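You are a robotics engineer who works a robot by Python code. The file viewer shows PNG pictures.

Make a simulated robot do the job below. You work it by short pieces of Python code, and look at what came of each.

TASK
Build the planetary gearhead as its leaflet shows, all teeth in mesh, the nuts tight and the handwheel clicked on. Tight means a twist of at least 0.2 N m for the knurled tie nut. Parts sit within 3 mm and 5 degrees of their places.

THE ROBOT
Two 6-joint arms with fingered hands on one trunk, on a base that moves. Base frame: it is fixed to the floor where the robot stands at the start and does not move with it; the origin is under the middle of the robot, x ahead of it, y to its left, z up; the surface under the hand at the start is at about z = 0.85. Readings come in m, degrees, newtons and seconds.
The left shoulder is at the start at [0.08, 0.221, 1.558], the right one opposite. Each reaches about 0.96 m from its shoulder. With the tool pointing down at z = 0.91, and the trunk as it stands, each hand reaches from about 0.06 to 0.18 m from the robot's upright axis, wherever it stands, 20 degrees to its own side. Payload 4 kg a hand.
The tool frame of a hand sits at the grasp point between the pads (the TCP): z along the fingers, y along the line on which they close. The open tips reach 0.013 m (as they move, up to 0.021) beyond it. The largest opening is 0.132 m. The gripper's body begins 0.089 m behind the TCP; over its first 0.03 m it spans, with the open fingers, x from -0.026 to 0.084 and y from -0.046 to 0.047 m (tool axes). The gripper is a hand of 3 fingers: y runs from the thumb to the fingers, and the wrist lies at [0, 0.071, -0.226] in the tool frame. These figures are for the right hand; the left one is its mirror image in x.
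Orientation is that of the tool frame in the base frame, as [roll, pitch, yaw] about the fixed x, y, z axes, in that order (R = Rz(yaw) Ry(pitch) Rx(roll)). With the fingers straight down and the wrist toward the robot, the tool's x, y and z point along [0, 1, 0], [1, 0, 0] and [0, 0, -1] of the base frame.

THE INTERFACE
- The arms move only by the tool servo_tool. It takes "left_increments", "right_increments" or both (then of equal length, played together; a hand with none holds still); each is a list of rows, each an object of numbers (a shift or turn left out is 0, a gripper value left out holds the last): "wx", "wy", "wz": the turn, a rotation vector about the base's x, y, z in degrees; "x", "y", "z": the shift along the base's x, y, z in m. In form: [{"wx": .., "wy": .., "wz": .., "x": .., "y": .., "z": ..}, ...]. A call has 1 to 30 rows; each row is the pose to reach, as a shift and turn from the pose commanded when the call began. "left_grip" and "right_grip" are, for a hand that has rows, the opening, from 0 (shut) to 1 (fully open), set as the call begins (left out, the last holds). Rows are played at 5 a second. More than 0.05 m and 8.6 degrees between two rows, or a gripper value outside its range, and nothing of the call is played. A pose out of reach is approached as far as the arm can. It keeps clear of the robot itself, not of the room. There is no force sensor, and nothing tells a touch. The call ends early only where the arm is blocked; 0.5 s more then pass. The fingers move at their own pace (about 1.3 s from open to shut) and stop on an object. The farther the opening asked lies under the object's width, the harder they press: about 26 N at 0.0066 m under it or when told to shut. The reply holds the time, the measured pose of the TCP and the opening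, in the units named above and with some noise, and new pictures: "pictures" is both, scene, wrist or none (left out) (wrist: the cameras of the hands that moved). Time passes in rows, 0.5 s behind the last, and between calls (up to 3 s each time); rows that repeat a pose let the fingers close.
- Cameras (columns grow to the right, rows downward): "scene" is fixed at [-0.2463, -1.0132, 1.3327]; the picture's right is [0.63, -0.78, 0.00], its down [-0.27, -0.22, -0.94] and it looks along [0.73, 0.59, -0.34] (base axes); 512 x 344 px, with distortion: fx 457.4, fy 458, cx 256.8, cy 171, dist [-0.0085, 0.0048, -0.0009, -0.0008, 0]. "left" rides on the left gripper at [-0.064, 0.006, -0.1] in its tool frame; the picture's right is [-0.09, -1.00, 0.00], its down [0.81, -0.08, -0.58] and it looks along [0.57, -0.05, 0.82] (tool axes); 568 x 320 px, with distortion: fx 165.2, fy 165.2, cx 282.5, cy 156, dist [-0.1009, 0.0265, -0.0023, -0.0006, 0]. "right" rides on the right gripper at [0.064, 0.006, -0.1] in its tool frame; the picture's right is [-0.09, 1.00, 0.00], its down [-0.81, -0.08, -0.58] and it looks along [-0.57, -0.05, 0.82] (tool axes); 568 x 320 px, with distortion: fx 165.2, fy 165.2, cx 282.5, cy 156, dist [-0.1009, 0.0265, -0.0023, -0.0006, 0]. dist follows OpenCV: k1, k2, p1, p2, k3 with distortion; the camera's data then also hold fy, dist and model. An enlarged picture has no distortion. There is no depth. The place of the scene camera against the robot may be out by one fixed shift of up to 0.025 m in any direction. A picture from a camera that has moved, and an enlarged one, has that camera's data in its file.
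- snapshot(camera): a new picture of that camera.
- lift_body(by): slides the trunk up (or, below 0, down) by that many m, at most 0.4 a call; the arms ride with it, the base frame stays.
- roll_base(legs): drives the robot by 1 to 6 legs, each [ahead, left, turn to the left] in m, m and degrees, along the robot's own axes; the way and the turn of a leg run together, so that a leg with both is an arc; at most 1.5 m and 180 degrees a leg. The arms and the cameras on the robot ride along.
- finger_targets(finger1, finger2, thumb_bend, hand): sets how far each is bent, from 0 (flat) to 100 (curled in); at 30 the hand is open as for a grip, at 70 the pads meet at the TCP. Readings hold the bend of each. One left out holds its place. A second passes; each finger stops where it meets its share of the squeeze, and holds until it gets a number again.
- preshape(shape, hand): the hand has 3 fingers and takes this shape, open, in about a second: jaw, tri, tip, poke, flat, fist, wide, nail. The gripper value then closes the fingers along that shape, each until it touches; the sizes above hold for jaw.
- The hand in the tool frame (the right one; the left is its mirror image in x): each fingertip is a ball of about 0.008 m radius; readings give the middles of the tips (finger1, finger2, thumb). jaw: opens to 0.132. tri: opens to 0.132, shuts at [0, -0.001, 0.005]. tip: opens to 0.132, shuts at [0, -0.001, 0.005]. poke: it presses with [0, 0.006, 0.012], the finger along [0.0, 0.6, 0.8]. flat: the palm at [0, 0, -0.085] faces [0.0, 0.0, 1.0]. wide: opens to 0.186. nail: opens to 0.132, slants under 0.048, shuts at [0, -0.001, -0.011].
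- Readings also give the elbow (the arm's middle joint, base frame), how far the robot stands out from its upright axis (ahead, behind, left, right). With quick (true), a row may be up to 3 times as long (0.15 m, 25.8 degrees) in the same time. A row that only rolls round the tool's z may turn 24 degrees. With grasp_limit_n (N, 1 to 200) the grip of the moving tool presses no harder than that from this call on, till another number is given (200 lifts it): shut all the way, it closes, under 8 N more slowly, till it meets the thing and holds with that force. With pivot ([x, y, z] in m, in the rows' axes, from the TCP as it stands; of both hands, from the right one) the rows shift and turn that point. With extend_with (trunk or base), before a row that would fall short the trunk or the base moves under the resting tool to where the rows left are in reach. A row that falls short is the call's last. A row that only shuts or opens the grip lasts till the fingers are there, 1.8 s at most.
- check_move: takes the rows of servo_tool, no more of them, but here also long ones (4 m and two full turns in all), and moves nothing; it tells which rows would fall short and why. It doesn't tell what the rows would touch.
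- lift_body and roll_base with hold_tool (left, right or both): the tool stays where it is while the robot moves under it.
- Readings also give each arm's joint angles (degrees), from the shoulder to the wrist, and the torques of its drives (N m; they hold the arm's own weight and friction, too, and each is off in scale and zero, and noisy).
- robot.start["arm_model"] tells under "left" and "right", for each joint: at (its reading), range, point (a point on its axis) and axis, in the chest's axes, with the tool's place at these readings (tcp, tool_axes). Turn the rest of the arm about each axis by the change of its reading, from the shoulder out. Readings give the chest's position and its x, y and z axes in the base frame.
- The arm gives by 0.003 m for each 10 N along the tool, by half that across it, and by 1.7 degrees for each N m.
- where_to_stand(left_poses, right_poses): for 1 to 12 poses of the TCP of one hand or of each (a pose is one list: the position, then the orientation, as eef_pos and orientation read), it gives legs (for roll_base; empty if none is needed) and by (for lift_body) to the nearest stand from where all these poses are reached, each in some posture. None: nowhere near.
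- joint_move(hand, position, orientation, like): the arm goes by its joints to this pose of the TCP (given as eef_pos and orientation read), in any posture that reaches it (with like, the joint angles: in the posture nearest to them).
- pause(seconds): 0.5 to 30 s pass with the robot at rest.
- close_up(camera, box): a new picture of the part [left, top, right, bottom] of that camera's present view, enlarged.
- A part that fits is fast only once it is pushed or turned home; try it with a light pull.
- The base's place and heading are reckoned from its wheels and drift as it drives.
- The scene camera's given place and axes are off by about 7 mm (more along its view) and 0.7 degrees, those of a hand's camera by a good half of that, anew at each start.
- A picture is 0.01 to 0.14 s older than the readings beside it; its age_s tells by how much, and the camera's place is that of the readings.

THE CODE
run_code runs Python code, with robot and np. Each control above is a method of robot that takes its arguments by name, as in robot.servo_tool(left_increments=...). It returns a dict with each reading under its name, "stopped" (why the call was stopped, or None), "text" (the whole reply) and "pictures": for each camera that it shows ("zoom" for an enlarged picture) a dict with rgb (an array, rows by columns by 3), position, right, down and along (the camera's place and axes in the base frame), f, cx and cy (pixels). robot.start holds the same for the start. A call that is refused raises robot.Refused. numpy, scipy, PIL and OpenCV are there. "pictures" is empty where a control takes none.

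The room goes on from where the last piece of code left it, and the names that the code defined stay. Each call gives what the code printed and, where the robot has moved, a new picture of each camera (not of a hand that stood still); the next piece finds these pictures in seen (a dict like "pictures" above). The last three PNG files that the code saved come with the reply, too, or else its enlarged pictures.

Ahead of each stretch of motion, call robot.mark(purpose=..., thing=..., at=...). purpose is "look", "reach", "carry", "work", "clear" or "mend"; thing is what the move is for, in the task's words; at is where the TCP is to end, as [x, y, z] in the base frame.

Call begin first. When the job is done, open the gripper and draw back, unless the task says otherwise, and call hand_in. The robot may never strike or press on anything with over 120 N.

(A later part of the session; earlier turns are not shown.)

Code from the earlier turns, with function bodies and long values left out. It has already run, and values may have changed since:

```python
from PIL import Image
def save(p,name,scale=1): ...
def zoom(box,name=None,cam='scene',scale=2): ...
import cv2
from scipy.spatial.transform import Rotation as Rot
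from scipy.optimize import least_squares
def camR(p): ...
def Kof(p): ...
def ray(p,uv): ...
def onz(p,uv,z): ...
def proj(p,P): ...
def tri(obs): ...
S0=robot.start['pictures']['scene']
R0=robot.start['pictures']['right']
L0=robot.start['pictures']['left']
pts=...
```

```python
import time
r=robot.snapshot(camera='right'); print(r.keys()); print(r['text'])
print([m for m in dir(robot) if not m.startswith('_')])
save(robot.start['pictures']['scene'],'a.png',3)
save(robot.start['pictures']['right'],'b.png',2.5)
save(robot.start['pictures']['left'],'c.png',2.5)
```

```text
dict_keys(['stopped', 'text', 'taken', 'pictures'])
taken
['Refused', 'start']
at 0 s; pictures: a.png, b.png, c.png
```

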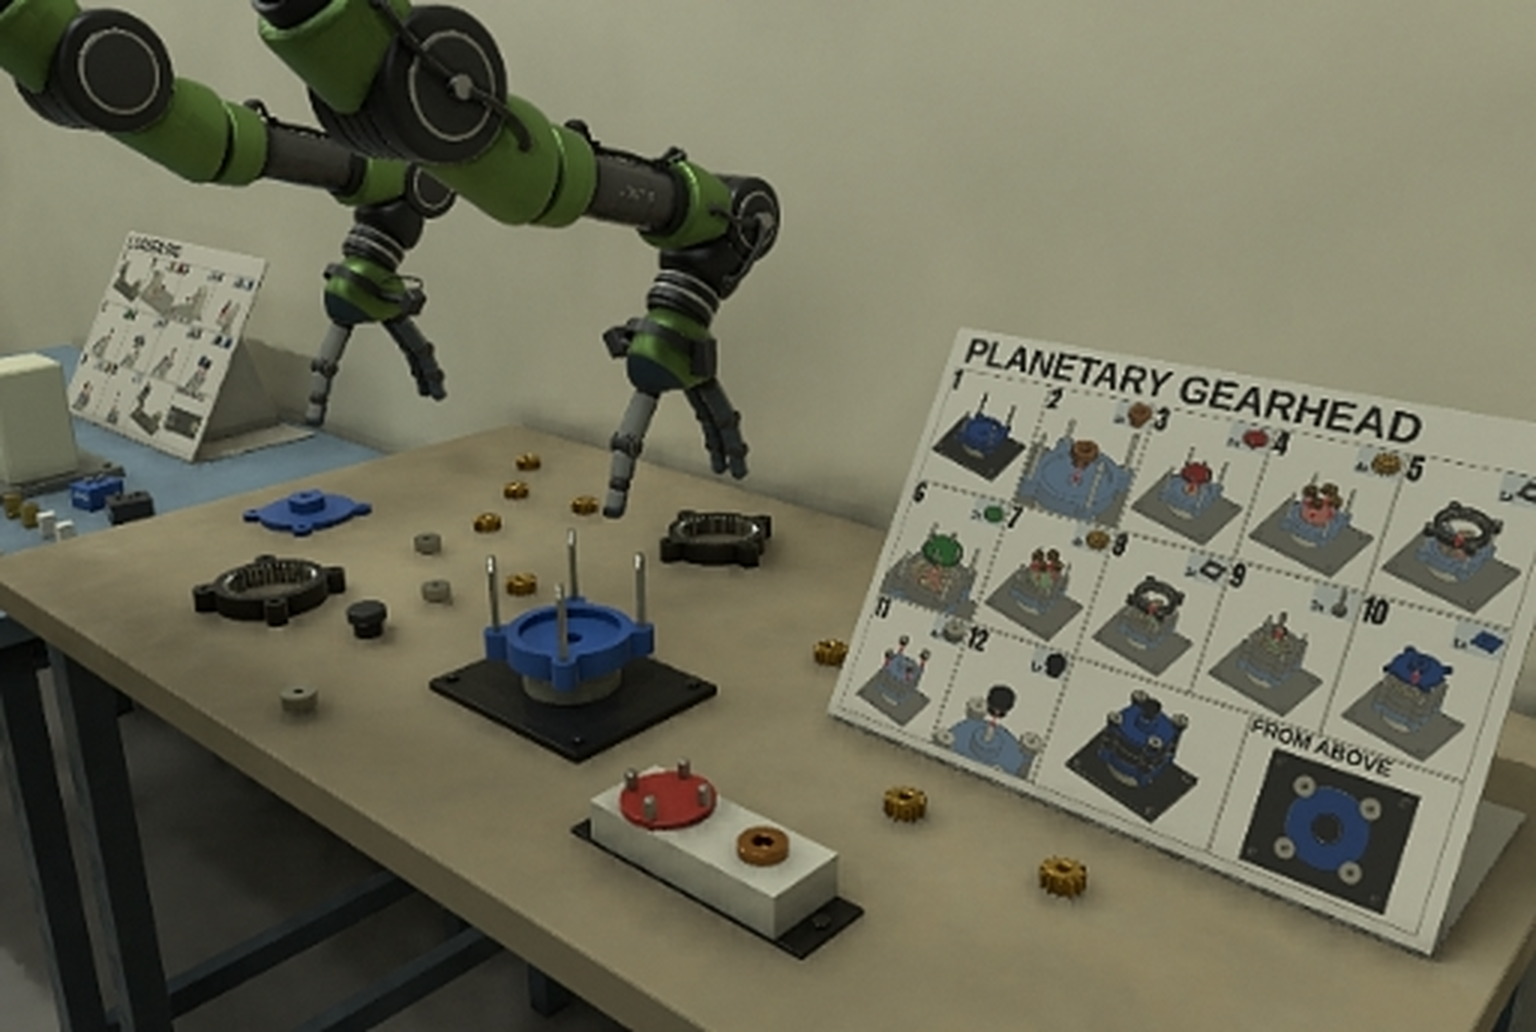

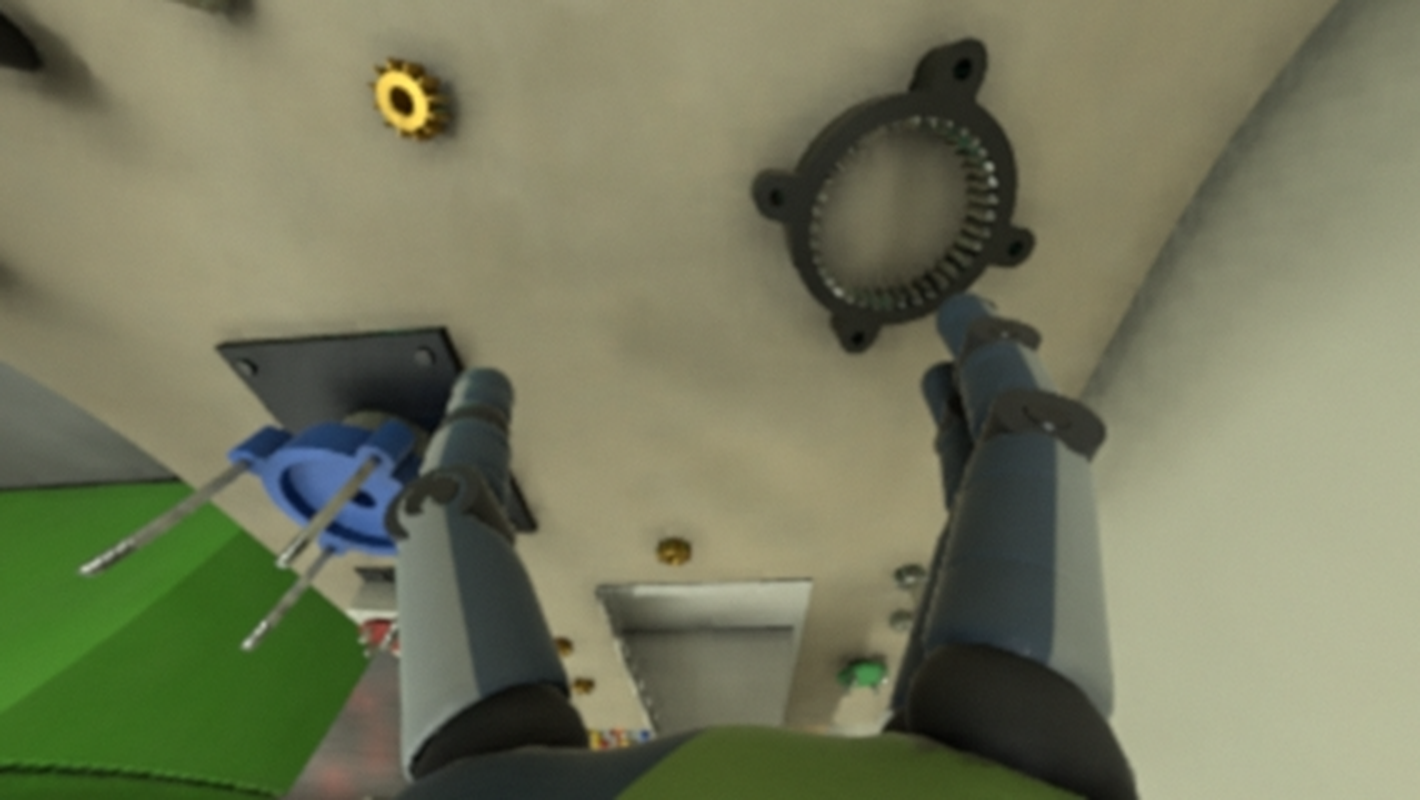

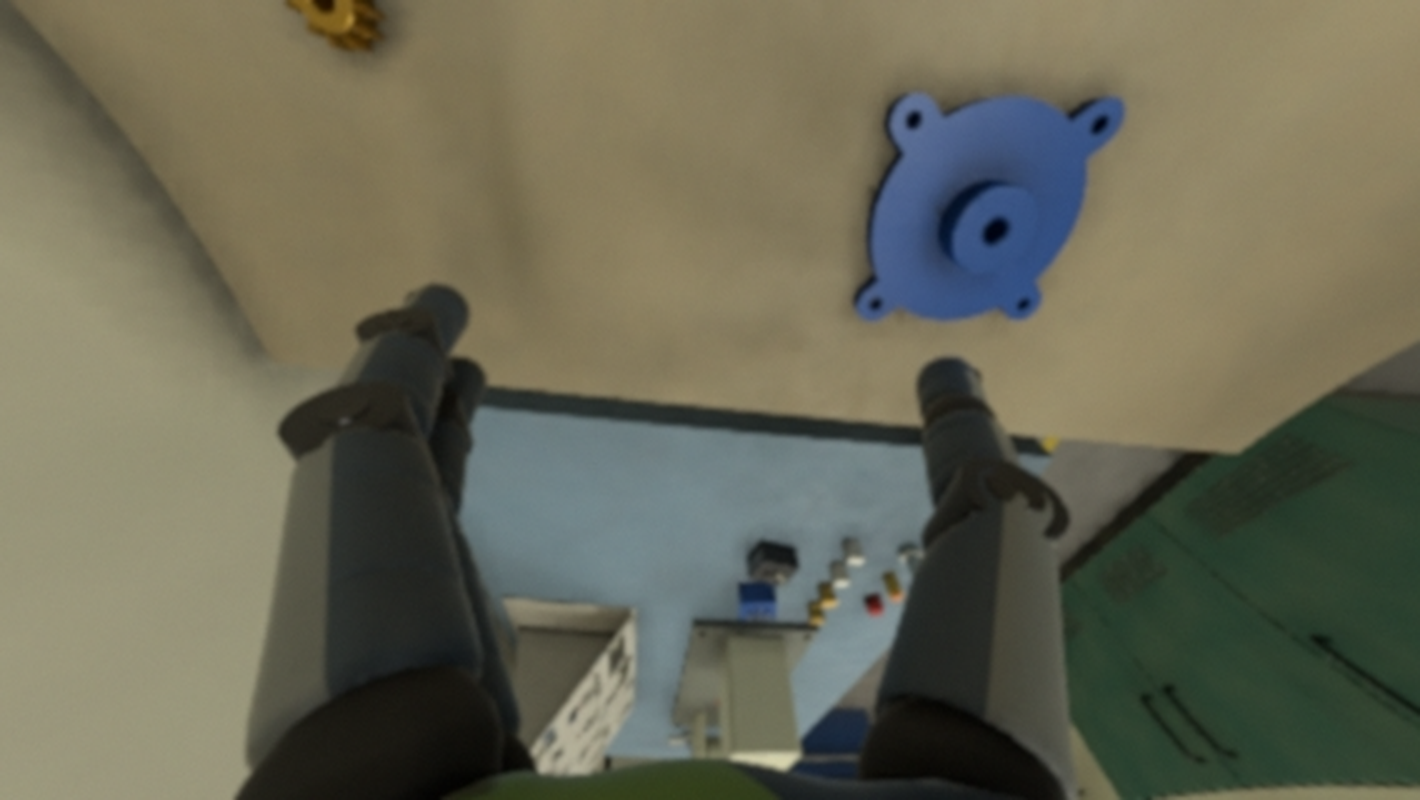

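```python
AM=robot.start['arm_model']
def fk(hand,q,cp,cA,full=False):
    m=AM[hand];R=np.eye(3);t=np.zeros(3);pts=[]
    for i in range(7):
        a=np.array(m['axis'][i],float);p=np.array(m['point'][i],float)
        pts.append(R@p+t)
        if np.linalg.norm(a)<.5: continue
        Ri=Rot.from_rotvec(a/np.linalg.norm(a)*np.radians(q[i]-m['at'][i])).as_matrix()
        t=t+R@(p-Ri@p);R=R@Ri
    C=np.array(cA,float).T
    T=np.array(m['tool_axes'],float).T;u,s,vt=np.linalg.svd(T);T=u@vt
    P=np.array(cp)+C@(R@np.array(m['tcp'])+t);Rw=C@R@T
    if full: return P,Rw,[np.array(cp)+C@p for p in pts]
    return P,Rw
def eul(o): return Rot.from_euler('xyz',o,degrees=True).as_matrix()
def down(yaw): return eul([180,0,yaw])
ACT=[0,1,3,4,5,6]
def ik(hand,P,R,q0,cp,cA=np.eye(3),lim=True):
    rg=np.array(AM[hand]['range'],float)[ACT]
    def f(x):
        q=np.zeros(7);q[ACT]=x;p,r=fk(hand,q,cp,cA)
        return np.r_[(p-P)*100,Rot.from_matrix(r@R.T).as_rotvec()*20]
    x0=np.array(q0,float)[ACT]
    if lim: s=least_squares(f,np.clip(x0,rg[:,0]+.01,rg[:,1]-.01),bounds=(rg[:,0],rg[:,1]))
    else: s=least_squares(f,x0)
    q=np.zeros(7);q[ACT]=s.x;return q,np.linalg.norm(s.fun)
st=robot.start
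print(fk('right',st['right_joint angles'],st['chest position'],st['chest axes']))
for dz in [0,-0.1,-0.2]:
  cp=np.array(st['chest position'])+[0,0,dz]
  for P in [np.array([0.375,-0.33,0.93])]:
    for sgn in [1,-1]:
      q=st['right_joint angles']
      print('dz',dz,'sgn',sgn)
      for yaw in np.arange(90,90+sgn*361,sgn*30):
        q,e=ik('right',P,down(yaw),q,cp,lim=False); print('  ',yaw,q[ACT].round(0),round(e,2))
```

```text
(array([ 0.5982, -0.2207,  0.946 ]), array([[-0.    ,  1.    ,  0.0033],
       [ 1.    ,  0.    , -0.0001],
       [-0.0001,  0.0033, -1.    ]]))
dz 0 sgn 1
   90 [  17.   -0.   91.  -14. -129.  -22.] 0.0
   120 [  12.   -3.   94.  -30. -120.  -50.] 0.0
   150 [   8.   -8.   99.  -38. -105.  -74.] 0.0
   180 [  8. -13. 104. -40. -86. -97.] 0.0
   210 [  11.  -18.  108.  -32.  -66. -124.] 0.0
   240 [  18.  -21.  110.  -10.  -51. -164.] 0.0
   270 [  26.  -20.  110.   20.  -55. -213.] 0.0
   300 [  32.  -16.  107.   36.  -73. -247.] 0.0
   330 [  34.  -11.  102.   40.  -93. -272.] 0.0
   360 [  32.   -6.   97.   36. -111. -294.] 0.0
   390 [  27.   -2.   93.   25. -124. -319.] 0.0
   420 [  22.    0.   91.    7. -131. -350.] 0.0
   450 [  17.   -0.   91.  -14. -129. -382.] 0.0
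dz 0 sgn -1
   90 [  17.   -0.   91.  -14. -129.  -22.] 0.0
   60 [  22.    0.   91.    7. -131.   10.] 0.0
   30 [  27.   -2.   93.   25. -124.   41.] 0.0
   0 [  32.   -6.   97.   36. -111.   66.] 0.0
   -30 [ 34. -11. 102.  40. -93.  88.] 0.0
   -60 [ 32. -16. 107.  36. -73. 113.] 0.0
   -90 [ 26. -20. 110.  20. -55. 147.] 0.0
   -120 [ 18. -21. 110. -10. -51. 196.] 0.0
   -150 [ 11. -18. 108. -32. -66. 236.] 0.0
   -180 [  8. -13. 104. -40. -86. 263.] 0.0
   -210 [   8.   -8.   99.  -38. -105.  286.] 0.0
   -240 [  12.   -3.   94.  -30. -120.  310.] 0.0
   -270 [  17.   -0.   91.  -14. -129.  338.] 0.0
dz -0.1 sgn 1
   90 [  17.    1.  107.  -19. -145.  -29.] 0.0
   120 [  12.   -2.  110.  -37. -134.  -62.] 0.0
   150 [   8.   -6.  115.  -43. -118.  -86.] 0.0
   180 [   8.  -12.  120.  -40.  -99. -107.] 0.0
   210 [  11.  -17.  124.  -30.  -80. -133.] 0.0
   240 [  18.  -20.  127.   -9.  -67. -167.] 0.0
   270 [  26.  -20.  126.   17.  -71. -207.] 0.0
   300 [  32.  -16.  123.   35.  -87. -237.] 0.0
   330 [  33.  -10.  118.   42. -106. -261.] 0.0
   360 [  32.   -5.  113.   41. -124. -282.] 0.0
   390 [  27.   -1.  109.   32. -139. -309.] 0.0
   420 [  22.    1.  107.    9. -147. -346.] 0.0
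   450 [  17.    1.  107.  -19. -145. -389.] 0.0
dz -0.1 sgn -1
   90 [  17.    1.  107.  -19. -145.  -29.] 0.0
   60 [  22.    1.  107.    9. -147.   14.] 0.0
   30 [  27.   -1.  109.   32. -139.   51.] 0.0
   0 [  32.   -5.  113.   41. -124.   78.] 0.0
   -30 [  33.  -10.  118.   42. -106.   99.] 0.0
   -60 [ 32. -16. 123.  35. -87. 123.] 0.0
   -90 [ 26. -20. 126.  17. -71. 153.] 0.0
   -120 [ 18. -20. 127.  -9. -67. 193.] 0.0
   -150 [ 11. -17. 124. -30. -80. 227.] 0.0
   -180 [  8. -12. 120. -40. -99. 253.] 0.0
   -210 [   8.   -6.  115.  -43. -118.  274.] 0.0
   -240 [  12.   -2.  110.  -37. -134.  298.] 0.0
   -270 [  17.    1.  107.  -19. -145.  331.] 0.0
dz -0.2 sgn 1
   90 [  17.    6.  119.  -34. -161.  -45.] 0.0
   120 [  12.    4.  122.  -51. -147.  -80.] 0.0
   150 [   8.   -1.  127.  -51. -130. -101.] 0.0
   180 [   8.   -6.  132.  -44. -113. -120.] 0.0
   210 [  11.  -11.  137.  -29.  -97. -142.] 0.0
   240 [  18.  -14.  140.   -8.  -86. -170.] 0.0
   270 [  26.  -14.  139.   16.  -89. -201.] 0.0
   300 [  32.  -10.  136.   35. -102. -227.] 0.0
   330 [  33.   -4.  130.   47. -119. -247.] 0.0
   360 [  32.    1.  125.   52. -136. -266.] 0.0
   390 [  27.    5.  120.   48. -152. -290.] 0.0
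   420 [  22.    6.  118.   18. -164. -337.] 0.0
   450 [  17.    6.  119.  -34. -161. -405.] 0.0
dz -0.2 sgn -1
   90 [  17.    6.  119.  -34. -161.  -45.] 0.0
   60 [  22.    6.  118.   18. -164.   23.] 0.0
   30 [  27.    5.  120.   48. -152.   70.] 0.0
   0 [  32.    1.  125.   52. -136.   94.] 0.0
   -30 [  33.   -4.  130.   47. -119.  113.] 0.0
   -60 [  32.  -10.  136.   35. -102.  133.] 0.0
   -90 [ 26. -14. 139.  16. -89. 159.] 0.0
   -120 [ 18. -14. 140.  -8. -86. 190.] 0.0
   -150 [ 11. -11. 137. -29. -97. 218.] 0.0
   -180 [   8.   -6.  132.  -44. -113.  240.] 0.0
   -210 [   8.   -1.  127.  -51. -130.  259.] 0.0
   -240 [  12.    4.  122.  -51. -147.  280.] 0.0
   -270 [  17.    6.  119.  -34. -161.  315.] 0.0
at 0 s; pictures: none, as the robot has not moved
```

```python
A=onz(S0,(828/3-.33,717/3-.33),0.853);B=onz(S0,(1433/3-.33,955/3-.33),0.853);print(A,B,np.linalg.norm(A-B))
o,v=ray(S0,(960/3-.33,327/3-.33));e=(B-A)/np.linalg.norm(B-A)
t=((A-o)@e)/(v@e);T=o+t*v;print('top-left',T,np.linalg.norm(T-A))
for k,uv in {'front edge a':(0,577),'front edge b':(710,1030),'back left corner':(520,424),'back edge':(890,527),'back edge r':(1535,710),'right edge':(1535,890),'right edge2':(1460,1030),'leaf back':(1522,818)}.items(): print(k,onz(S0,(uv[0]/3,uv[1]/3),0.85))
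for k,uv in {'wall1':(1335,5),'wall2':(1090,395)}.items(): print(k,onz(R0,(uv[0]/2.5,uv[1]/2.5),0.85))
for k,uv in {'corner':(270,360),'corner2':(1240,452)}.items(): print(k,onz(L0,(uv[0]/2.5,uv[1]/2.5),0.85))
for P in [[0.74,-0.68,0.88],[0.75,-0.51,0.89],[0.76,-0.58,0.86]]:
  for yaw in [90,0,-45,-90]:
    r=robot.where_to_stand(right_poses=[P+[180,0,yaw]]); print(P,yaw,r['text'][:200].replace('\n',' '))
```

```text
[ 0.4646 -0.4905  0.853 ] [ 0.4564 -0.9061  0.853 ] 0.41571977006022803
top-left [ 0.6171 -0.4935  1.1133] 0.3017132673363003
front edge a [0.2054 0.2509 0.85  ]
front edge b [ 0.1691 -0.6378  0.85  ]
back left corner [0.8297 0.2572 0.85  ]
back edge [ 0.8198 -0.3031  0.85  ]
back edge r [ 0.8032 -0.8878  0.85  ]
right edge [ 0.5602 -0.9365  0.85  ]
right edge2 [ 0.4067 -0.933   0.85  ]
leaf back [ 0.6392 -0.9131  0.85  ]
wall1 [ 0.8294 -0.1491  0.85  ]
wall2 [ 0.8314 -0.3187  0.85  ]
corner [0.8519 0.2954 0.85  ]
corner2 [0.2022 0.314  0.85  ]
[0.74, -0.68, 0.88] 90 legs: None by: None
[0.74, -0.68, 0.88] 0 legs: [[0.15, -0.45, 0.0]] by: -0.2
[0.74, -0.68, 0.88] -45 legs: [[0.225, -0.225, 0.0]] by: -0.2
[0.74, -0.68, 0.88] -90 legs: [[0.15, -0.15, 0.0]] by: -0.3
[0.75, -0.51, 0.89] 90 legs: [[0.225, -0.225, 0.0]] by: 0.0
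[0.75, -0.51, 0.89] 0 legs: [[0.225, -0.225, 0.0]] by: -0.1
[0.75, -0.51, 0.89] -45 legs: [[0.15, -0.15, 0.0]] by: -0.2
[0.75, -0.51, 0.89] -90 legs: [[0.15, -0.075, 0.0]] by: -0.2
[0.76, -0.58, 0.86] 90 legs: None by: None
[0.76, -0.58, 0.86] 0 legs: [[0.15, -0.3, 0.0], [0.0, 0.0, 15.0]] by: -0.2
[0.76, -0.58, 0.86] -45 legs: [[0.15, -0.15, 0.0]] by: -0.3
[0.76, -0.58, 0.86] -90 legs: [[0.15, -0.15, 0.0]] by: -0.2
at 0 s; pictures: scene
```

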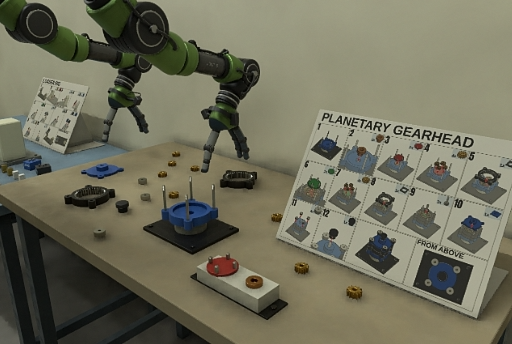

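```python
def segd(a,b,c,d,n=40):
    t=np.linspace(0,1,n)[:,None];P=a+(b-a)*t;e=d-c
    s=np.clip((P-c)@e/(e@e),0,1)[:,None];return np.linalg.norm(P-(c+s*e),axis=1).min()
LT0=np.array([0.617,-0.4935,1.113]);LT1=np.array([0.61,-0.91,1.113]);LB0=np.array([0.465,-0.49,0.85])
def chest(bx,by,h,dz):
    Rz=Rot.from_euler('z',h,degrees=True).as_matrix()
    return np.array([bx,by,0])+Rz@np.array([0.0063,0,1.5592+dz]),Rz.T
P=np.array([0.73,-0.65,0.875])
for h in [0,20]:
 for bx in [0,0.05,0.1,0.15]:
  for by in [0,-0.1,-0.2,-0.3,-0.4]:
    best=None
    for dz in [0.02,-0.05,-0.1,-0.15,-0.2,-0.25,-0.3,-0.35]:
        cp,cA=chest(bx,by,h,dz)
        q,e=ik('right',P,down(180),[25,40,0,30,-40,-60,-100],cp,cA)
        if e<0.02:
            _,_,pt=fk('right',q,cp,cA,True)
            best=(dz,q[ACT].round(0),round(min(segd(pt[3],pt[5],LT0,LT1),segd(pt[3],pt[5],LT0,LB0)),3));break
    print(h,bx,by,best)
```

```text
0 0 0 None
0 0 -0.1 (-0.3, array([  22.,   65.,   25.,  -38.,  -76., -107.]), np.float64(0.001))
0 0 -0.2 (-0.2, array([ 14.,  57.,  25., -40., -75., -95.]), np.float64(0.018))
0 0 -0.3 (-0.2, array([  5.,  50.,  39., -40., -86., -93.]), np.float64(0.003))
0 0 -0.4 (-0.15, array([ -4.,  56.,  18., -41., -80., -77.]), np.float64(0.033))
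0 0.05 0 (-0.3, array([  31.,   65.,   26.,  -36.,  -71., -115.]), np.float64(0.001))
0 0.05 -0.1 (-0.2, array([  23.,   50.,   38.,  -38.,  -74., -107.]), np.float64(0.005))
0 0.05 -0.2 (-0.1, array([ 15.,  48.,  25., -42., -68., -90.]), np.float64(0.035))
0 0.05 -0.3 (-0.1, array([  6.,  40.,  39., -41., -79., -88.]), np.float64(0.021))
0 0.05 -0.4 (-0.1, array([ -4.,  40.,  40., -40., -85., -81.]), np.float64(0.02))
0 0.1 0 (-0.2, array([  33.,   51.,   36.,  -36.,  -67., -115.]), np.float64(0.009))
0 0.1 -0.1 (-0.1, array([  25.,   42.,   36.,  -40.,  -65., -102.]), np.float64(0.027))
0 0.1 -0.2 (-0.05, array([ 16.,  36.,  38., -42., -68., -92.]), np.float64(0.033))
0 0.1 -0.3 (-0.05, array([  6.,  31.,  47., -41., -77., -87.]), np.float64(0.024))
0 0.1 -0.4 (-0.05, array([ -4.,  30.,  48., -40., -84., -79.]), np.float64(0.023))
0 0.15 0 (-0.1, array([  36.,   45.,   31.,  -39.,  -56., -109.]), np.float64(0.037))
0 0.15 -0.1 (-0.05, array([  27.,   33.,   43.,  -40.,  -62., -103.]), np.float64(0.031))
0 0.15 -0.2 (0.02, array([ 18.,  32.,  32., -45., -60., -86.]), np.float64(0.052))
0 0.15 -0.3 (0.02, array([  7.,  25.,  43., -43., -70., -81.]), np.float64(0.042))
0 0.15 -0.4 (0.02, array([ -5.,  25.,  44., -41., -77., -73.]), np.float64(0.041))
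20 0 0 (-0.3, array([  55.,   70.,   15.,  -36.,  -65., -115.]), np.float64(0.015))
20 0 -0.1 (-0.15, array([ 47.,  58.,  13., -42., -58., -99.]), np.float64(0.041))
20 0 -0.2 (-0.1, array([ 39.,  44.,  33., -41., -68., -96.]), np.float64(0.029))
20 0 -0.3 (-0.05, array([ 30.,  42.,  26., -43., -68., -83.]), np.float64(0.042))
20 0 -0.4 (-0.05, array([ 20.,  39.,  34., -41., -77., -78.]), np.float64(0.036))
20 0.05 0 (-0.2, array([  57.,   54.,   31.,  -35.,  -63., -117.]), np.float64(0.016))
20 0.05 -0.1 (-0.1, array([  50.,   42.,   36.,  -39.,  -62., -106.]), np.float64(0.028))
20 0.05 -0.2 (-0.05, array([ 41.,  34.,  42., -41., -66., -97.]), np.float64(0.031))
20 0.05 -0.3 (0.02, array([ 31.,  40.,  18., -47., -59., -75.]), np.float64(0.063))
20 0.05 -0.4 (0.02, array([ 20.,  34.,  29., -43., -70., -72.]), np.float64(0.053))
20 0.1 0 (-0.1, array([  60.,   50.,   20.,  -40.,  -50., -109.]), np.float64(0.05))
20 0.1 -0.1 (-0.05, array([  52.,   34.,   42.,  -40.,  -59., -106.]), np.float64(0.034))
20 0.1 -0.2 (0.02, array([ 43.,  30.,  36., -45., -57., -91.]), np.float64(0.051))
20 0.1 -0.3 (0.02, array([ 32.,  22.,  49., -43., -68., -86.]), np.float64(0.038))
20 0.1 -0.4 (0.02, array([ 20.,  20.,  52., -41., -77., -78.]), np.float64(0.035))
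20 0.15 0 (-0.05, array([  63.,   42.,   28.,  -40.,  -47., -111.]), np.float64(0.054))
20 0.15 -0.1 (0.02, array([  55.,   32.,   33.,  -45.,  -49., -100.]), np.float64(0.058))
20 0.15 -0.2 (0.02, array([ 45.,  19.,  54., -42., -61., -98.]), np.float64(0.038))
20 0.15 -0.3 (0.02, array([ 33.,  12.,  63., -42., -71., -91.]), np.float64(0.029))
20 0.15 -0.4 (0.02, array([ 20.,  10.,  66., -41., -80., -81.]), np.float64(0.027))
at 0 s; pictures: none, as the robot has not moved
```

```python
for i in range(4):
    p=robot.snapshot(camera='right')['pictures']['right']; print(p['position'],p['along'],p['right'],p['age_s'])
t=time.time()
for box in [[200,100,295,153],[200,100,250,130],[0,0,95,53],[0,0,568,320]]:
    r=robot.close_up(camera='right',box=box);p=r['pictures']['zoom'];print(r['text'],p['rgb'].shape,p['f'],p['cx'],p['cy'],p['position'],p['along'])
print(time.time()-t)
r=robot.check_move(right_increments=[{'z':0.05}]);print(r)
```

```text
[ 0.6064 -0.1574  1.042 ] [-0.0534 -0.5734 -0.8175] [ 0.9957 -0.0926 -0.0001] 0.09
[ 0.6064 -0.1574  1.042 ] [-0.0534 -0.5734 -0.8175] [ 0.9957 -0.0926 -0.0001] 0.09
[ 0.6064 -0.1574  1.042 ] [-0.0534 -0.5734 -0.8175] [ 0.9957 -0.0926 -0.0001] 0.09
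[ 0.6064 -0.1574  1.042 ] [-0.0534 -0.5734 -0.8175] [ 0.9957 -0.0926 -0.0001] 0.09
5.80 times; it has an f, cx and cy of its own (319, 568, 3) 958.5 494.7 335.4 [ 0.6064 -0.1574  1.042 ] [-0.0534 -0.5734 -0.8175]
8.71 times; it has an f, cx and cy of its own (319, 568, 3) 1438.8 797.7 524.5 [ 0.6064 -0.1574  1.042 ] [-0.0534 -0.5734 -0.8175]
4.99 times; it has an f, cx and cy of its own (319, 568, 3) 825.0 1514.6 840.1 [ 0.6064 -0.1574  1.042 ] [-0.0534 -0.5734 -0.8175]
0.92 times; it has an f, cx and cy of its own (319, 568, 3) 151.6 282.3 153.6 [ 0.6064 -0.1574  1.042 ] [-0.0534 -0.5734 -0.8175]
2.331413507461548
{'stopped': None, 'text': 'right hand would fall short: row 1 (row 1: joint 5 at its end (1 is at the shoulder); short by 0.05 m and 0.0 degrees; no clear posture reaches the last pose from here; it does with the base 0.6 m ahead and 0.0 to the left; it does with the tool turned by [0.0, -30.0, 0.0] degrees about the base axes; with extend_with the robot looks for a place from which the rows are in reach)\nright fingertips at the last pose, as now bent (base frame): [[0.672, -0.209, 0.989], [0.672, -0.233, 0.989], [0.523, -0.221, 0.99]]', 'right hand would fall short': 'row 1 (row 1: joint 5 at its end (1 is at the shoulder); short by 0.05 m and 0.0 degrees; no clear posture reaches the last pose from here; it does with the base 0.6 m ahead and 0.0 to the left; it does with the tool turned by [0.0, -30.0, 0.0] degrees about the base axes; with extend_with the robot looks for a place from which the rows are in reach)', 'right fingertips at the last pose, as now bent (base frame)': [[0.672, -0.209, 0.989], [0.672, -0.233, 0.989], [0.523, -0.221, 0.99]], 'pictures': {}}
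at 0 s; pictures: scene, 037_zoom.png, 038_zoom.png, 039_zoom.png
```

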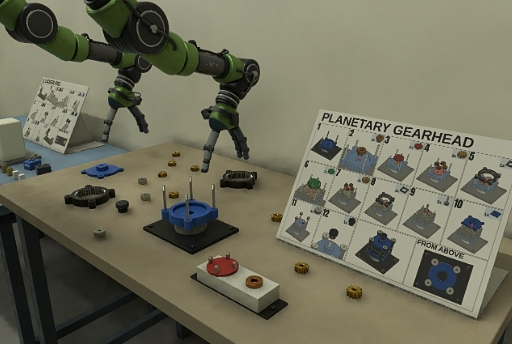

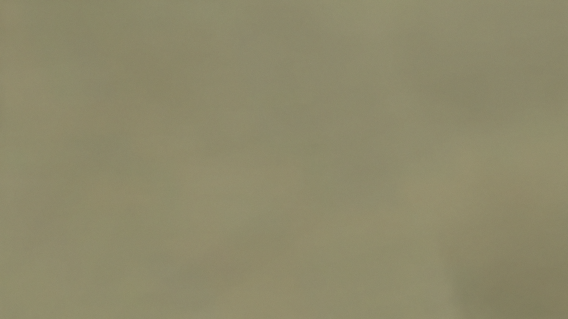

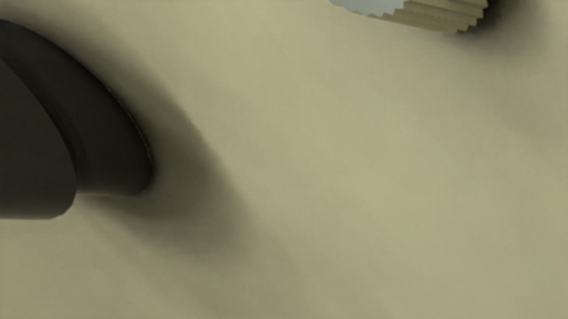

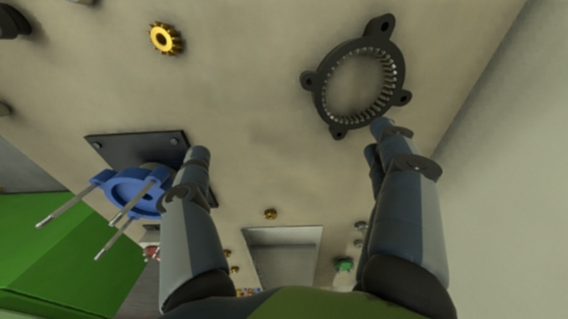

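```python
from PIL import ImageDraw
import pickle
CAL={'scene':np.zeros(6),'right':np.zeros(6),'left':np.zeros(6)}   # rotvec, shift in the camera's own axes
class View:
    def __init__(s,cam,boxes=None,pts=None,mag=6,rad=None):
        s.cam=cam;s.p=robot.snapshot(camera=cam)['pictures'][cam];p=s.p
        s.R0=camR(p);s.t0=np.array(p['position'],float);s.d=np.zeros(6)
        H,W=p['rgb'].shape[:2];s.f=p['f']*mag
        m=1.0 if cam=='scene' else 1.15
        s.W=int(W*mag*m);s.H=int(H*mag*m);s.cx=s.W/2;s.cy=s.H/2
        K=np.array([[s.f,0,s.cx],[0,s.f,s.cy],[0,0,1]])
        mx,my=cv2.initUndistortRectifyMap(Kof(p),np.array(p['dist'],float),None,K,(s.W,s.H),cv2.CV_32FC1)
        s.img=cv2.remap(p['rgb'],mx,my,cv2.INTER_LINEAR);s.mag=mag;s.w=np.zeros((s.H,s.W),np.float32)
        s.rd=LAST.copy() if 'LAST' in globals() else None;s.base=BASE.copy() if 'BASE' in globals() else np.zeros(3)
        for b in boxes or []: s.add(b)
        if pts is not None: s.addpts(pts,rad or 0.03)
    def addpts(s,pts,rad):
        for P in np.atleast_2d(pts):
            C=np.array([P+rad*np.array(d) for d in [(1,0,0),(-1,0,0),(0,1,0),(0,-1,0),(0,0,.7),(0,0,-.7),(.7,.7,0),(-.7,.7,0),(.7,-.7,0),(-.7,-.7,0)]])
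            R,t=s.pose();Q=(C-t)@R;Q[:,2]=np.maximum(Q[:,2],1e-3)
            uv=cv2.projectPoints(Q,np.zeros(3),np.zeros(3),Kof(s.p),np.array(s.p['dist'],float))[0][:,0]
            s.add([*uv.min(0),*uv.max(0)])
    def add(s,b):
        H,W=s.p['rgb'].shape[:2];tw,th=W/s.mag*.97,H/s.mag*.97
        b=[max(0,b[0]),max(0,b[1]),min(W,b[2]),min(H,b[3])]
        if b[2]<=b[0] or b[3]<=b[1]: return
        def cs(a,c,t,M):
            n=max(1,int(np.ceil((c-a-t*.08)/(t*.92))));cc=[(a+c)/2] if n==1 else np.linspace(a+t/2,c-t/2,n)
            return [min(max(x,t/2),M-t/2) for x in cc]
        for x in cs(b[0],b[2],tw,W):
            for y in cs(b[1],b[3],th,H):
                z=robot.close_up(camera=s.cam,box=[int(round(v)) for v in (x-tw/2,y-th/2,x+tw/2,y+th/2)])['pictures']['zoom']
                k=s.f/z['f'];h,w=z['rgb'].shape[:2];ox=s.cx-k*z['cx'];oy=s.cy-k*z['cy']
                x0=max(0,int(ox));y0=max(0,int(oy));x1=min(s.W,int(ox+k*w)+1);y1=min(s.H,int(oy+k*h)+1)
                if x1<=x0 or y1<=y0: continue
                M=np.array([[k,0,ox-x0],[0,k,oy-y0]])
                im=cv2.warpAffine(z['rgb'],M,(x1-x0,y1-y0),flags=cv2.INTER_CUBIC,borderMode=cv2.BORDER_REPLICATE).astype(np.float32)
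                wt=np.minimum(np.minimum(np.arange(h),np.arange(h)[::-1])[:,None],np.minimum(np.arange(w),np.arange(w)[::-1])[None]).astype(np.float32)
                wt=cv2.warpAffine(np.minimum(wt,40),M,(x1-x0,y1-y0));w0=s.w[y0:y1,x0:x1];a=(wt/np.maximum(w0+wt,1e-6))[...,None]
                s.img[y0:y1,x0:x1]=np.clip(s.img[y0:y1,x0:x1]*(1-a)+im*a+.5,0,255).astype(np.uint8);s.w[y0:y1,x0:x1]=w0+wt
    def pose(s,c=None,d=None):
        c=CAL[s.cam] if c is None else c;d=s.d if d is None else d
        R=s.R0@Rot.from_rotvec(c[:3]).as_matrix();t=s.t0+s.R0@c[3:]
        return Rot.from_rotvec(d[:3]).as_matrix()@R,t+d[3:]
    def proj(s,P,c=None,d=None):
        R,t=s.pose(c,d);Q=(np.atleast_2d(P)-t)@R;return Q[:,:2]/Q[:,2:]*s.f+[s.cx,s.cy]
    def ray(s,uv):
        R,t=s.pose();v=R@np.array([(uv[0]-s.cx)/s.f,(uv[1]-s.cy)/s.f,1]);return t,v/np.linalg.norm(v)
    def onz(s,uv,z):
        o,v=s.ray(uv);return o+v*(z-o[2])/v[2]
    def ortho(s,c,half,n=500):
        g=(np.arange(n)-(n-1)/2)*2*half/n;X,Y=np.meshgrid(c[0]+g,c[1]-g)
        uv=s.proj(np.c_[X.ravel(),Y.ravel(),np.full(n*n,c[2])]).reshape(n,n,2).astype(np.float32)
        return cv2.remap(s.img,uv[...,0],uv[...,1],cv2.INTER_CUBIC)
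def triv(obs):
    A=np.zeros((3,3));b=np.zeros(3);L=[]
    for V,uv in obs:
        o,v=V.ray(uv);M=np.eye(3)-np.outer(v,v);A+=M;b+=M@o;L.append((o,M))
    X=np.linalg.solve(A,b); return X,np.array([np.linalg.norm(M@(X-o)) for o,M in L])
def gam(im,g=0.7):
    return (255*(im/255.)**g).astype(np.uint8)
def crop(V,uv,half,k,g=0.75,curves=None,marks=None,ticks=True):
    hx,hy=(half,half) if np.isscalar(half) else half
    x0,y0=int(round(uv[0]-hx)),int(round(uv[1]-hy));M=np.array([[k,0,-k*x0],[0,k,-k*y0]],float)
    im=gam(cv2.warpAffine(V.img,M,(int(2*hx*k),int(2*hy*k)),flags=cv2.INTER_CUBIC),g).copy()
    for C in curves or []:
        for u in (V.proj(C)-[x0,y0])*k: 
            if np.abs(u).max()<1e4: cv2.circle(im,(int(u[0]*16),int(u[1]*16)),12,(255,0,255),-1,cv2.LINE_AA,4)
    for u in marks if marks is not None else []:
        u=(np.array(u)-[x0,y0])*k;cv2.drawMarker(im,(int(round(u[0])),int(round(u[1]))),(255,0,0),cv2.MARKER_CROSS,9,1)
    if ticks:
        stp=[a for a in (5,10,20,50,100,200,500) if a*k>=55][0]
        for x in range(-(-x0//stp)*stp,x0+int(2*hx),stp): X=int((x-x0)*k);cv2.line(im,(X,0),(X,6),(255,255,0));cv2.putText(im,str(x),(X-14,17),0,.35,(255,255,0))
        for y in range(-(-y0//stp)*stp,y0+int(2*hy),stp): Y=int((y-y0)*k);cv2.line(im,(0,Y),(6,Y),(255,255,0));cv2.putText(im,str(y),(7,Y+4),0,.35,(255,255,0))
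    return im
def sheet(ims,name,cols=4):
    h=max(i.shape[0] for i in ims)+3;w=max(i.shape[1] for i in ims)+3;cols=min(cols,len(ims));rows=-(-len(ims)//cols)
    S=np.full((rows*h,cols*w,3),255,np.uint8)
    for n,i in enumerate(ims): S[n//cols*h:n//cols*h+i.shape[0],n%cols*w:n%cols*w+i.shape[1]]=i
    Image.fromarray(S).save(name)
LAST={k:v for k,v in robot.start.items() if k not in('pictures','arm_model')}
t=time.time()
VS0=View('scene',[[55,140,290,260],[180,245,375,325],[260,205,290,230],[190,60,260,180],[95,100,150,145]])
VR0=View('right',[[20,0,430,290]])
VL0=View('left',[[330,25,460,135],[110,0,160,25],[150,105,200,170],[355,135,400,170]])
print(time.time()-t)
sheet([crop(VR0,(VR0.cx-250,VR0.cy-100),(1500,1000),0.5)],'a.png')
sheet([crop(VS0,(1250,1400),(1000,600),0.75)],'b.png')
```

```text
46.635682582855225
at 0 s; pictures: a.png, b.png
```

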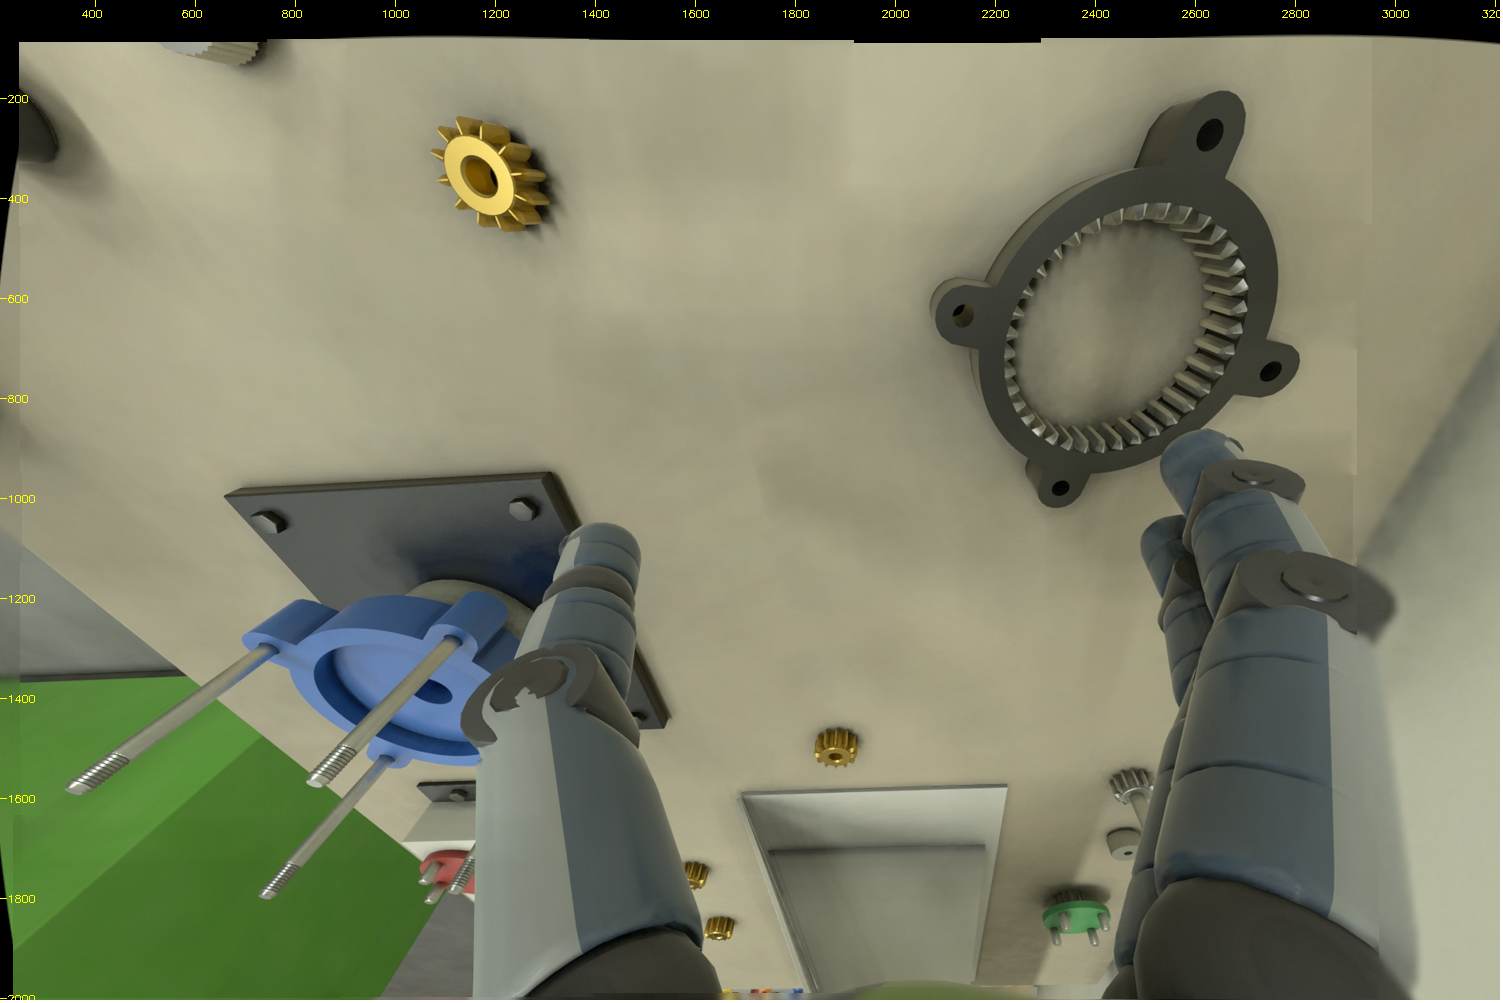

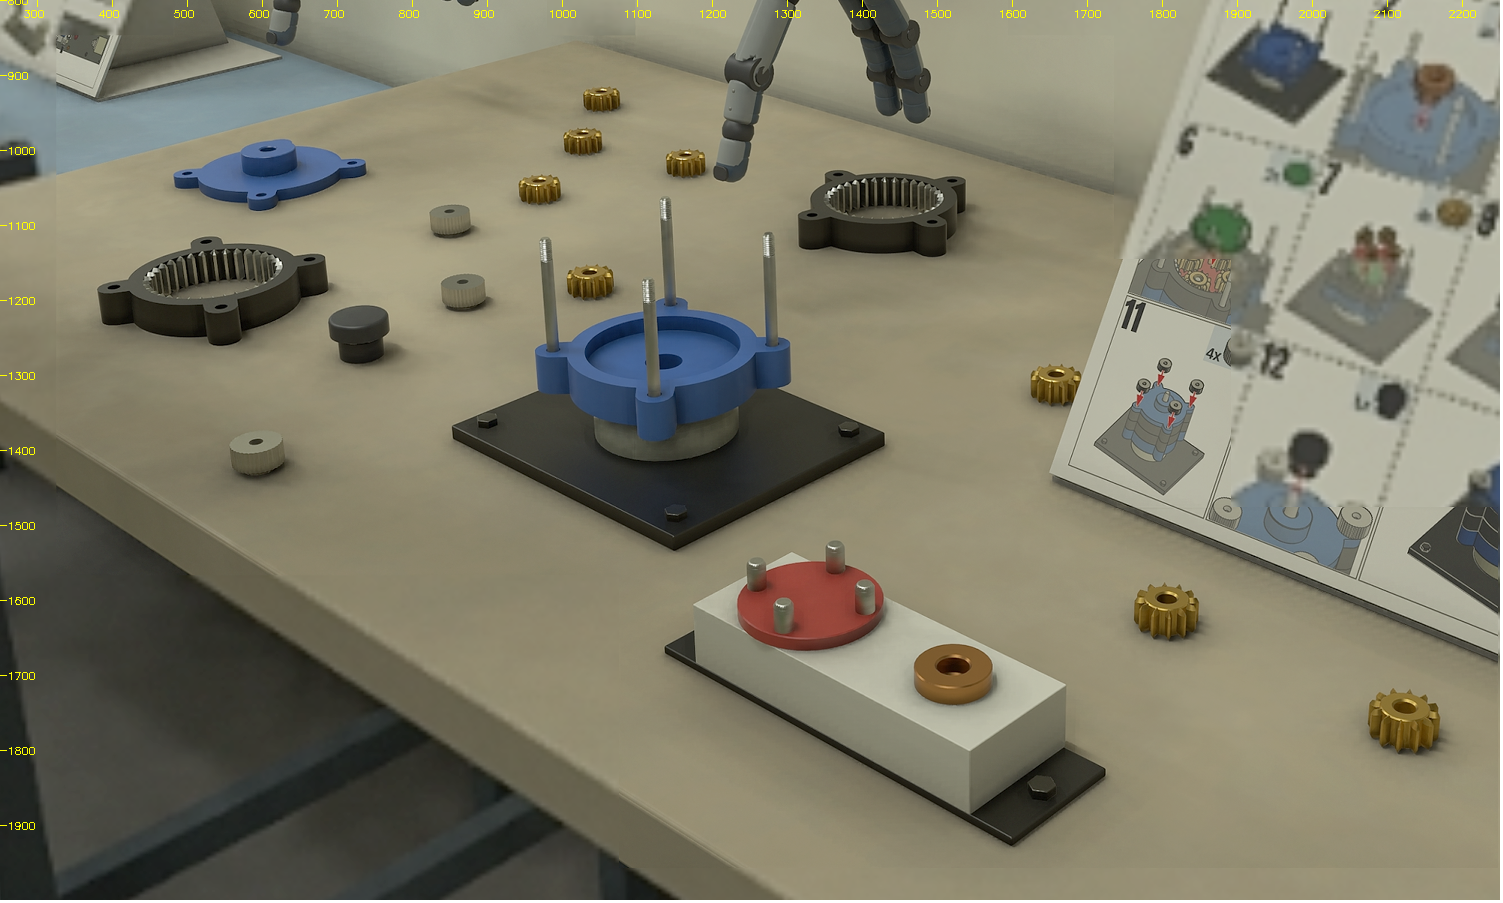

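```python
from scipy.ndimage import map_coordinates,gaussian_filter
from scipy.optimize import minimize
def circ(c,r,n=48,a0=0,a1=360):
    a=np.radians(np.linspace(a0,a1,n,endpoint=False));return np.c_[c[0]+r*np.cos(a),c[1]+r*np.sin(a),np.full(n,c[2])]
def fitcirc(V,c,r,w=0.0015,dr=0.001,sign=0,arcs=((0,360),),show=None,size=240,g=0.6):
    c=np.array(c,float);half=(r+dr+w)*1.25;n=300;res=2*half/n
    O=V.ortho(c,half,n);I=(O/255.)**0.5
    gx=np.stack([gaussian_filter(I[...,k],1.5,order=(0,1)) for k in range(3)]);gy=np.stack([-gaussian_filter(I[...,k],1.5,order=(1,0)) for k in range(3)])
    a=np.radians(np.concatenate([np.arange(a0,a1,3.) for a0,a1 in arcs]));ca,sa=np.cos(a),np.sin(a)
    cap=np.percentile(np.sqrt((gx**2+gy**2).sum(0)),90)+1e-6
    def sc(X):
        X=np.atleast_2d(X);u=(X[:,:1]+X[:,2:]*ca)/res+(n-1)/2;v=-(X[:,1:2]+X[:,2:]*sa)/res+(n-1)/2
        G=np.stack([map_coordinates(gx[k],[v,u],order=1)*ca+map_coordinates(gy[k],[v,u],order=1)*sa for k in range(3)])
        m=np.sqrt((G**2).sum(0)) if sign==0 else np.maximum(sign*G.sum(0)/1.73,0)
        return np.log1p(m/cap).mean(1)
    s=max(res*1.5,w/10);xs=np.arange(-w,w+1e-9,s);rs=np.arange(r-dr,r+dr+1e-9,s) if dr>0 else [r]
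    X=np.array(np.meshgrid(xs,xs,rs)).reshape(3,-1).T;x=X[np.argmax(sc(X))]
    for it in range(3):
        s/=3;d=np.arange(-3,4)*s;X=x+np.array(np.meshgrid(d,d,d if dr>0 else [0])).reshape(3,-1).T;S=sc(X);x=X[np.argmax(S)]
    C=c+[x[0],x[1],0]
    if show is not None:
        im=gam(cv2.resize(O,(size,size),interpolation=cv2.INTER_AREA if size<n else cv2.INTER_CUBIC),g).copy();k=size/n
        for cc,ss in zip(ca[::3],sa[::3]): cv2.circle(im,(int((((x[0]+x[2]*cc)/res+n/2)*k-.5)*16),int(((-(x[1]+x[2]*ss)/res+n/2)*k-.5)*16)),12,(255,0,255),-1,cv2.LINE_AA,4)
        cv2.putText(im,'%d r%.2f'%(len(show),x[2]*1e3),(2,12),0,.4,(0,255,255));show.append(im)
    return C,x[2]
OBS=[]  # (landmark, view, uv)
def obs(name,V,C): OBS.append((name,V,V.proj(C)[0]))
dS=lambda x,y:(x/.75+250,y/.75+800); dR=lambda x,y:(x*2+210,y*2+4)
sh=[]
for nm,V,uv,z,r in [('rB',VR0,dR(1210,135),.872,.0035),('rB',VR0,dR(962,315),.872,.0035),('rB',VR0,dR(1270,371),.872,.0035),('rB',VR0,dR(1060,488),.872,.0035),
   ('rB',VS0,dS(836,174),.872,.0035),('rB',VS0,dS(811,215),.872,.0035),('rB',VS0,dS(953,180),.872,.0035),('rB',VS0,dS(930,221),.872,.0035),
   ('g1',VR0,dR(479,178),.862,.005),('g1',VS0,dS(590,269),.862,.005),('g6',VR0,dR(835,757),.862,.005),('g6',VS0,dS(1056,373),.862,.005)]:
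    C,rr=fitcirc(V,V.onz(uv,z),r,sign=1,show=sh);print(nm,V.cam,C,rr,V.proj(C))
sheet(sh,'a.png',6)
sheet([gam(VR0.ortho([0.68,-0.195,.872],.075,600),.6),gam(VS0.ortho([0.657,-0.215,.872],.075,600),.6)],'b.png')
sheet([crop(VL0,(2500,650),(450,400),1)],'c.png')
```

```text
rB right [ 0.6956 -0.1514  0.872 ] 0.0032944444444444445 [[2628.9574  273.7503]]
rB right [ 0.6312 -0.1894  0.872 ] 0.0032833333333333334 [[2135.6552  635.4425]]
rB right [ 0.7338 -0.216   0.872 ] 0.003238888888888889 [[2750.7411  746.2604]]
rB right [ 0.6692 -0.2541  0.872 ] 0.0032111111111111108 [[2330.3793  979.7673]]
rB scene [ 0.6779 -0.1591  0.872 ] 0.0029666666666666665 [[1366.9367 1032.0652]]
rB scene [ 0.6141 -0.1954  0.872 ] 0.0028833333333333332 [[1332.0945 1085.976 ]]
rB scene [ 0.7156 -0.224   0.872 ] 0.002988888888888889 [[1518.9711 1040.2689]]
rB scene [ 0.6517 -0.2604  0.872 ] 0.002938888888888889 [[1492.2376 1095.2224]]
g1 right [ 0.4925 -0.141   0.862 ] 0.004961111111111111 [[1167.6071  357.287 ]]
g1 scene [ 0.4838 -0.1383  0.862 ] 0.005061111111111111 [[1036.3083 1160.787 ]]
g6 right [ 0.5551 -0.4391  0.862 ] 0.003861111111111111 [[1880.1424 1516.1607]]
g6 scene [ 0.5441 -0.4349  0.862 ] 0.003911111111111112 [[1657.5236 1298.7148]]
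at 0 s; pictures: a.png, b.png, c.png
```

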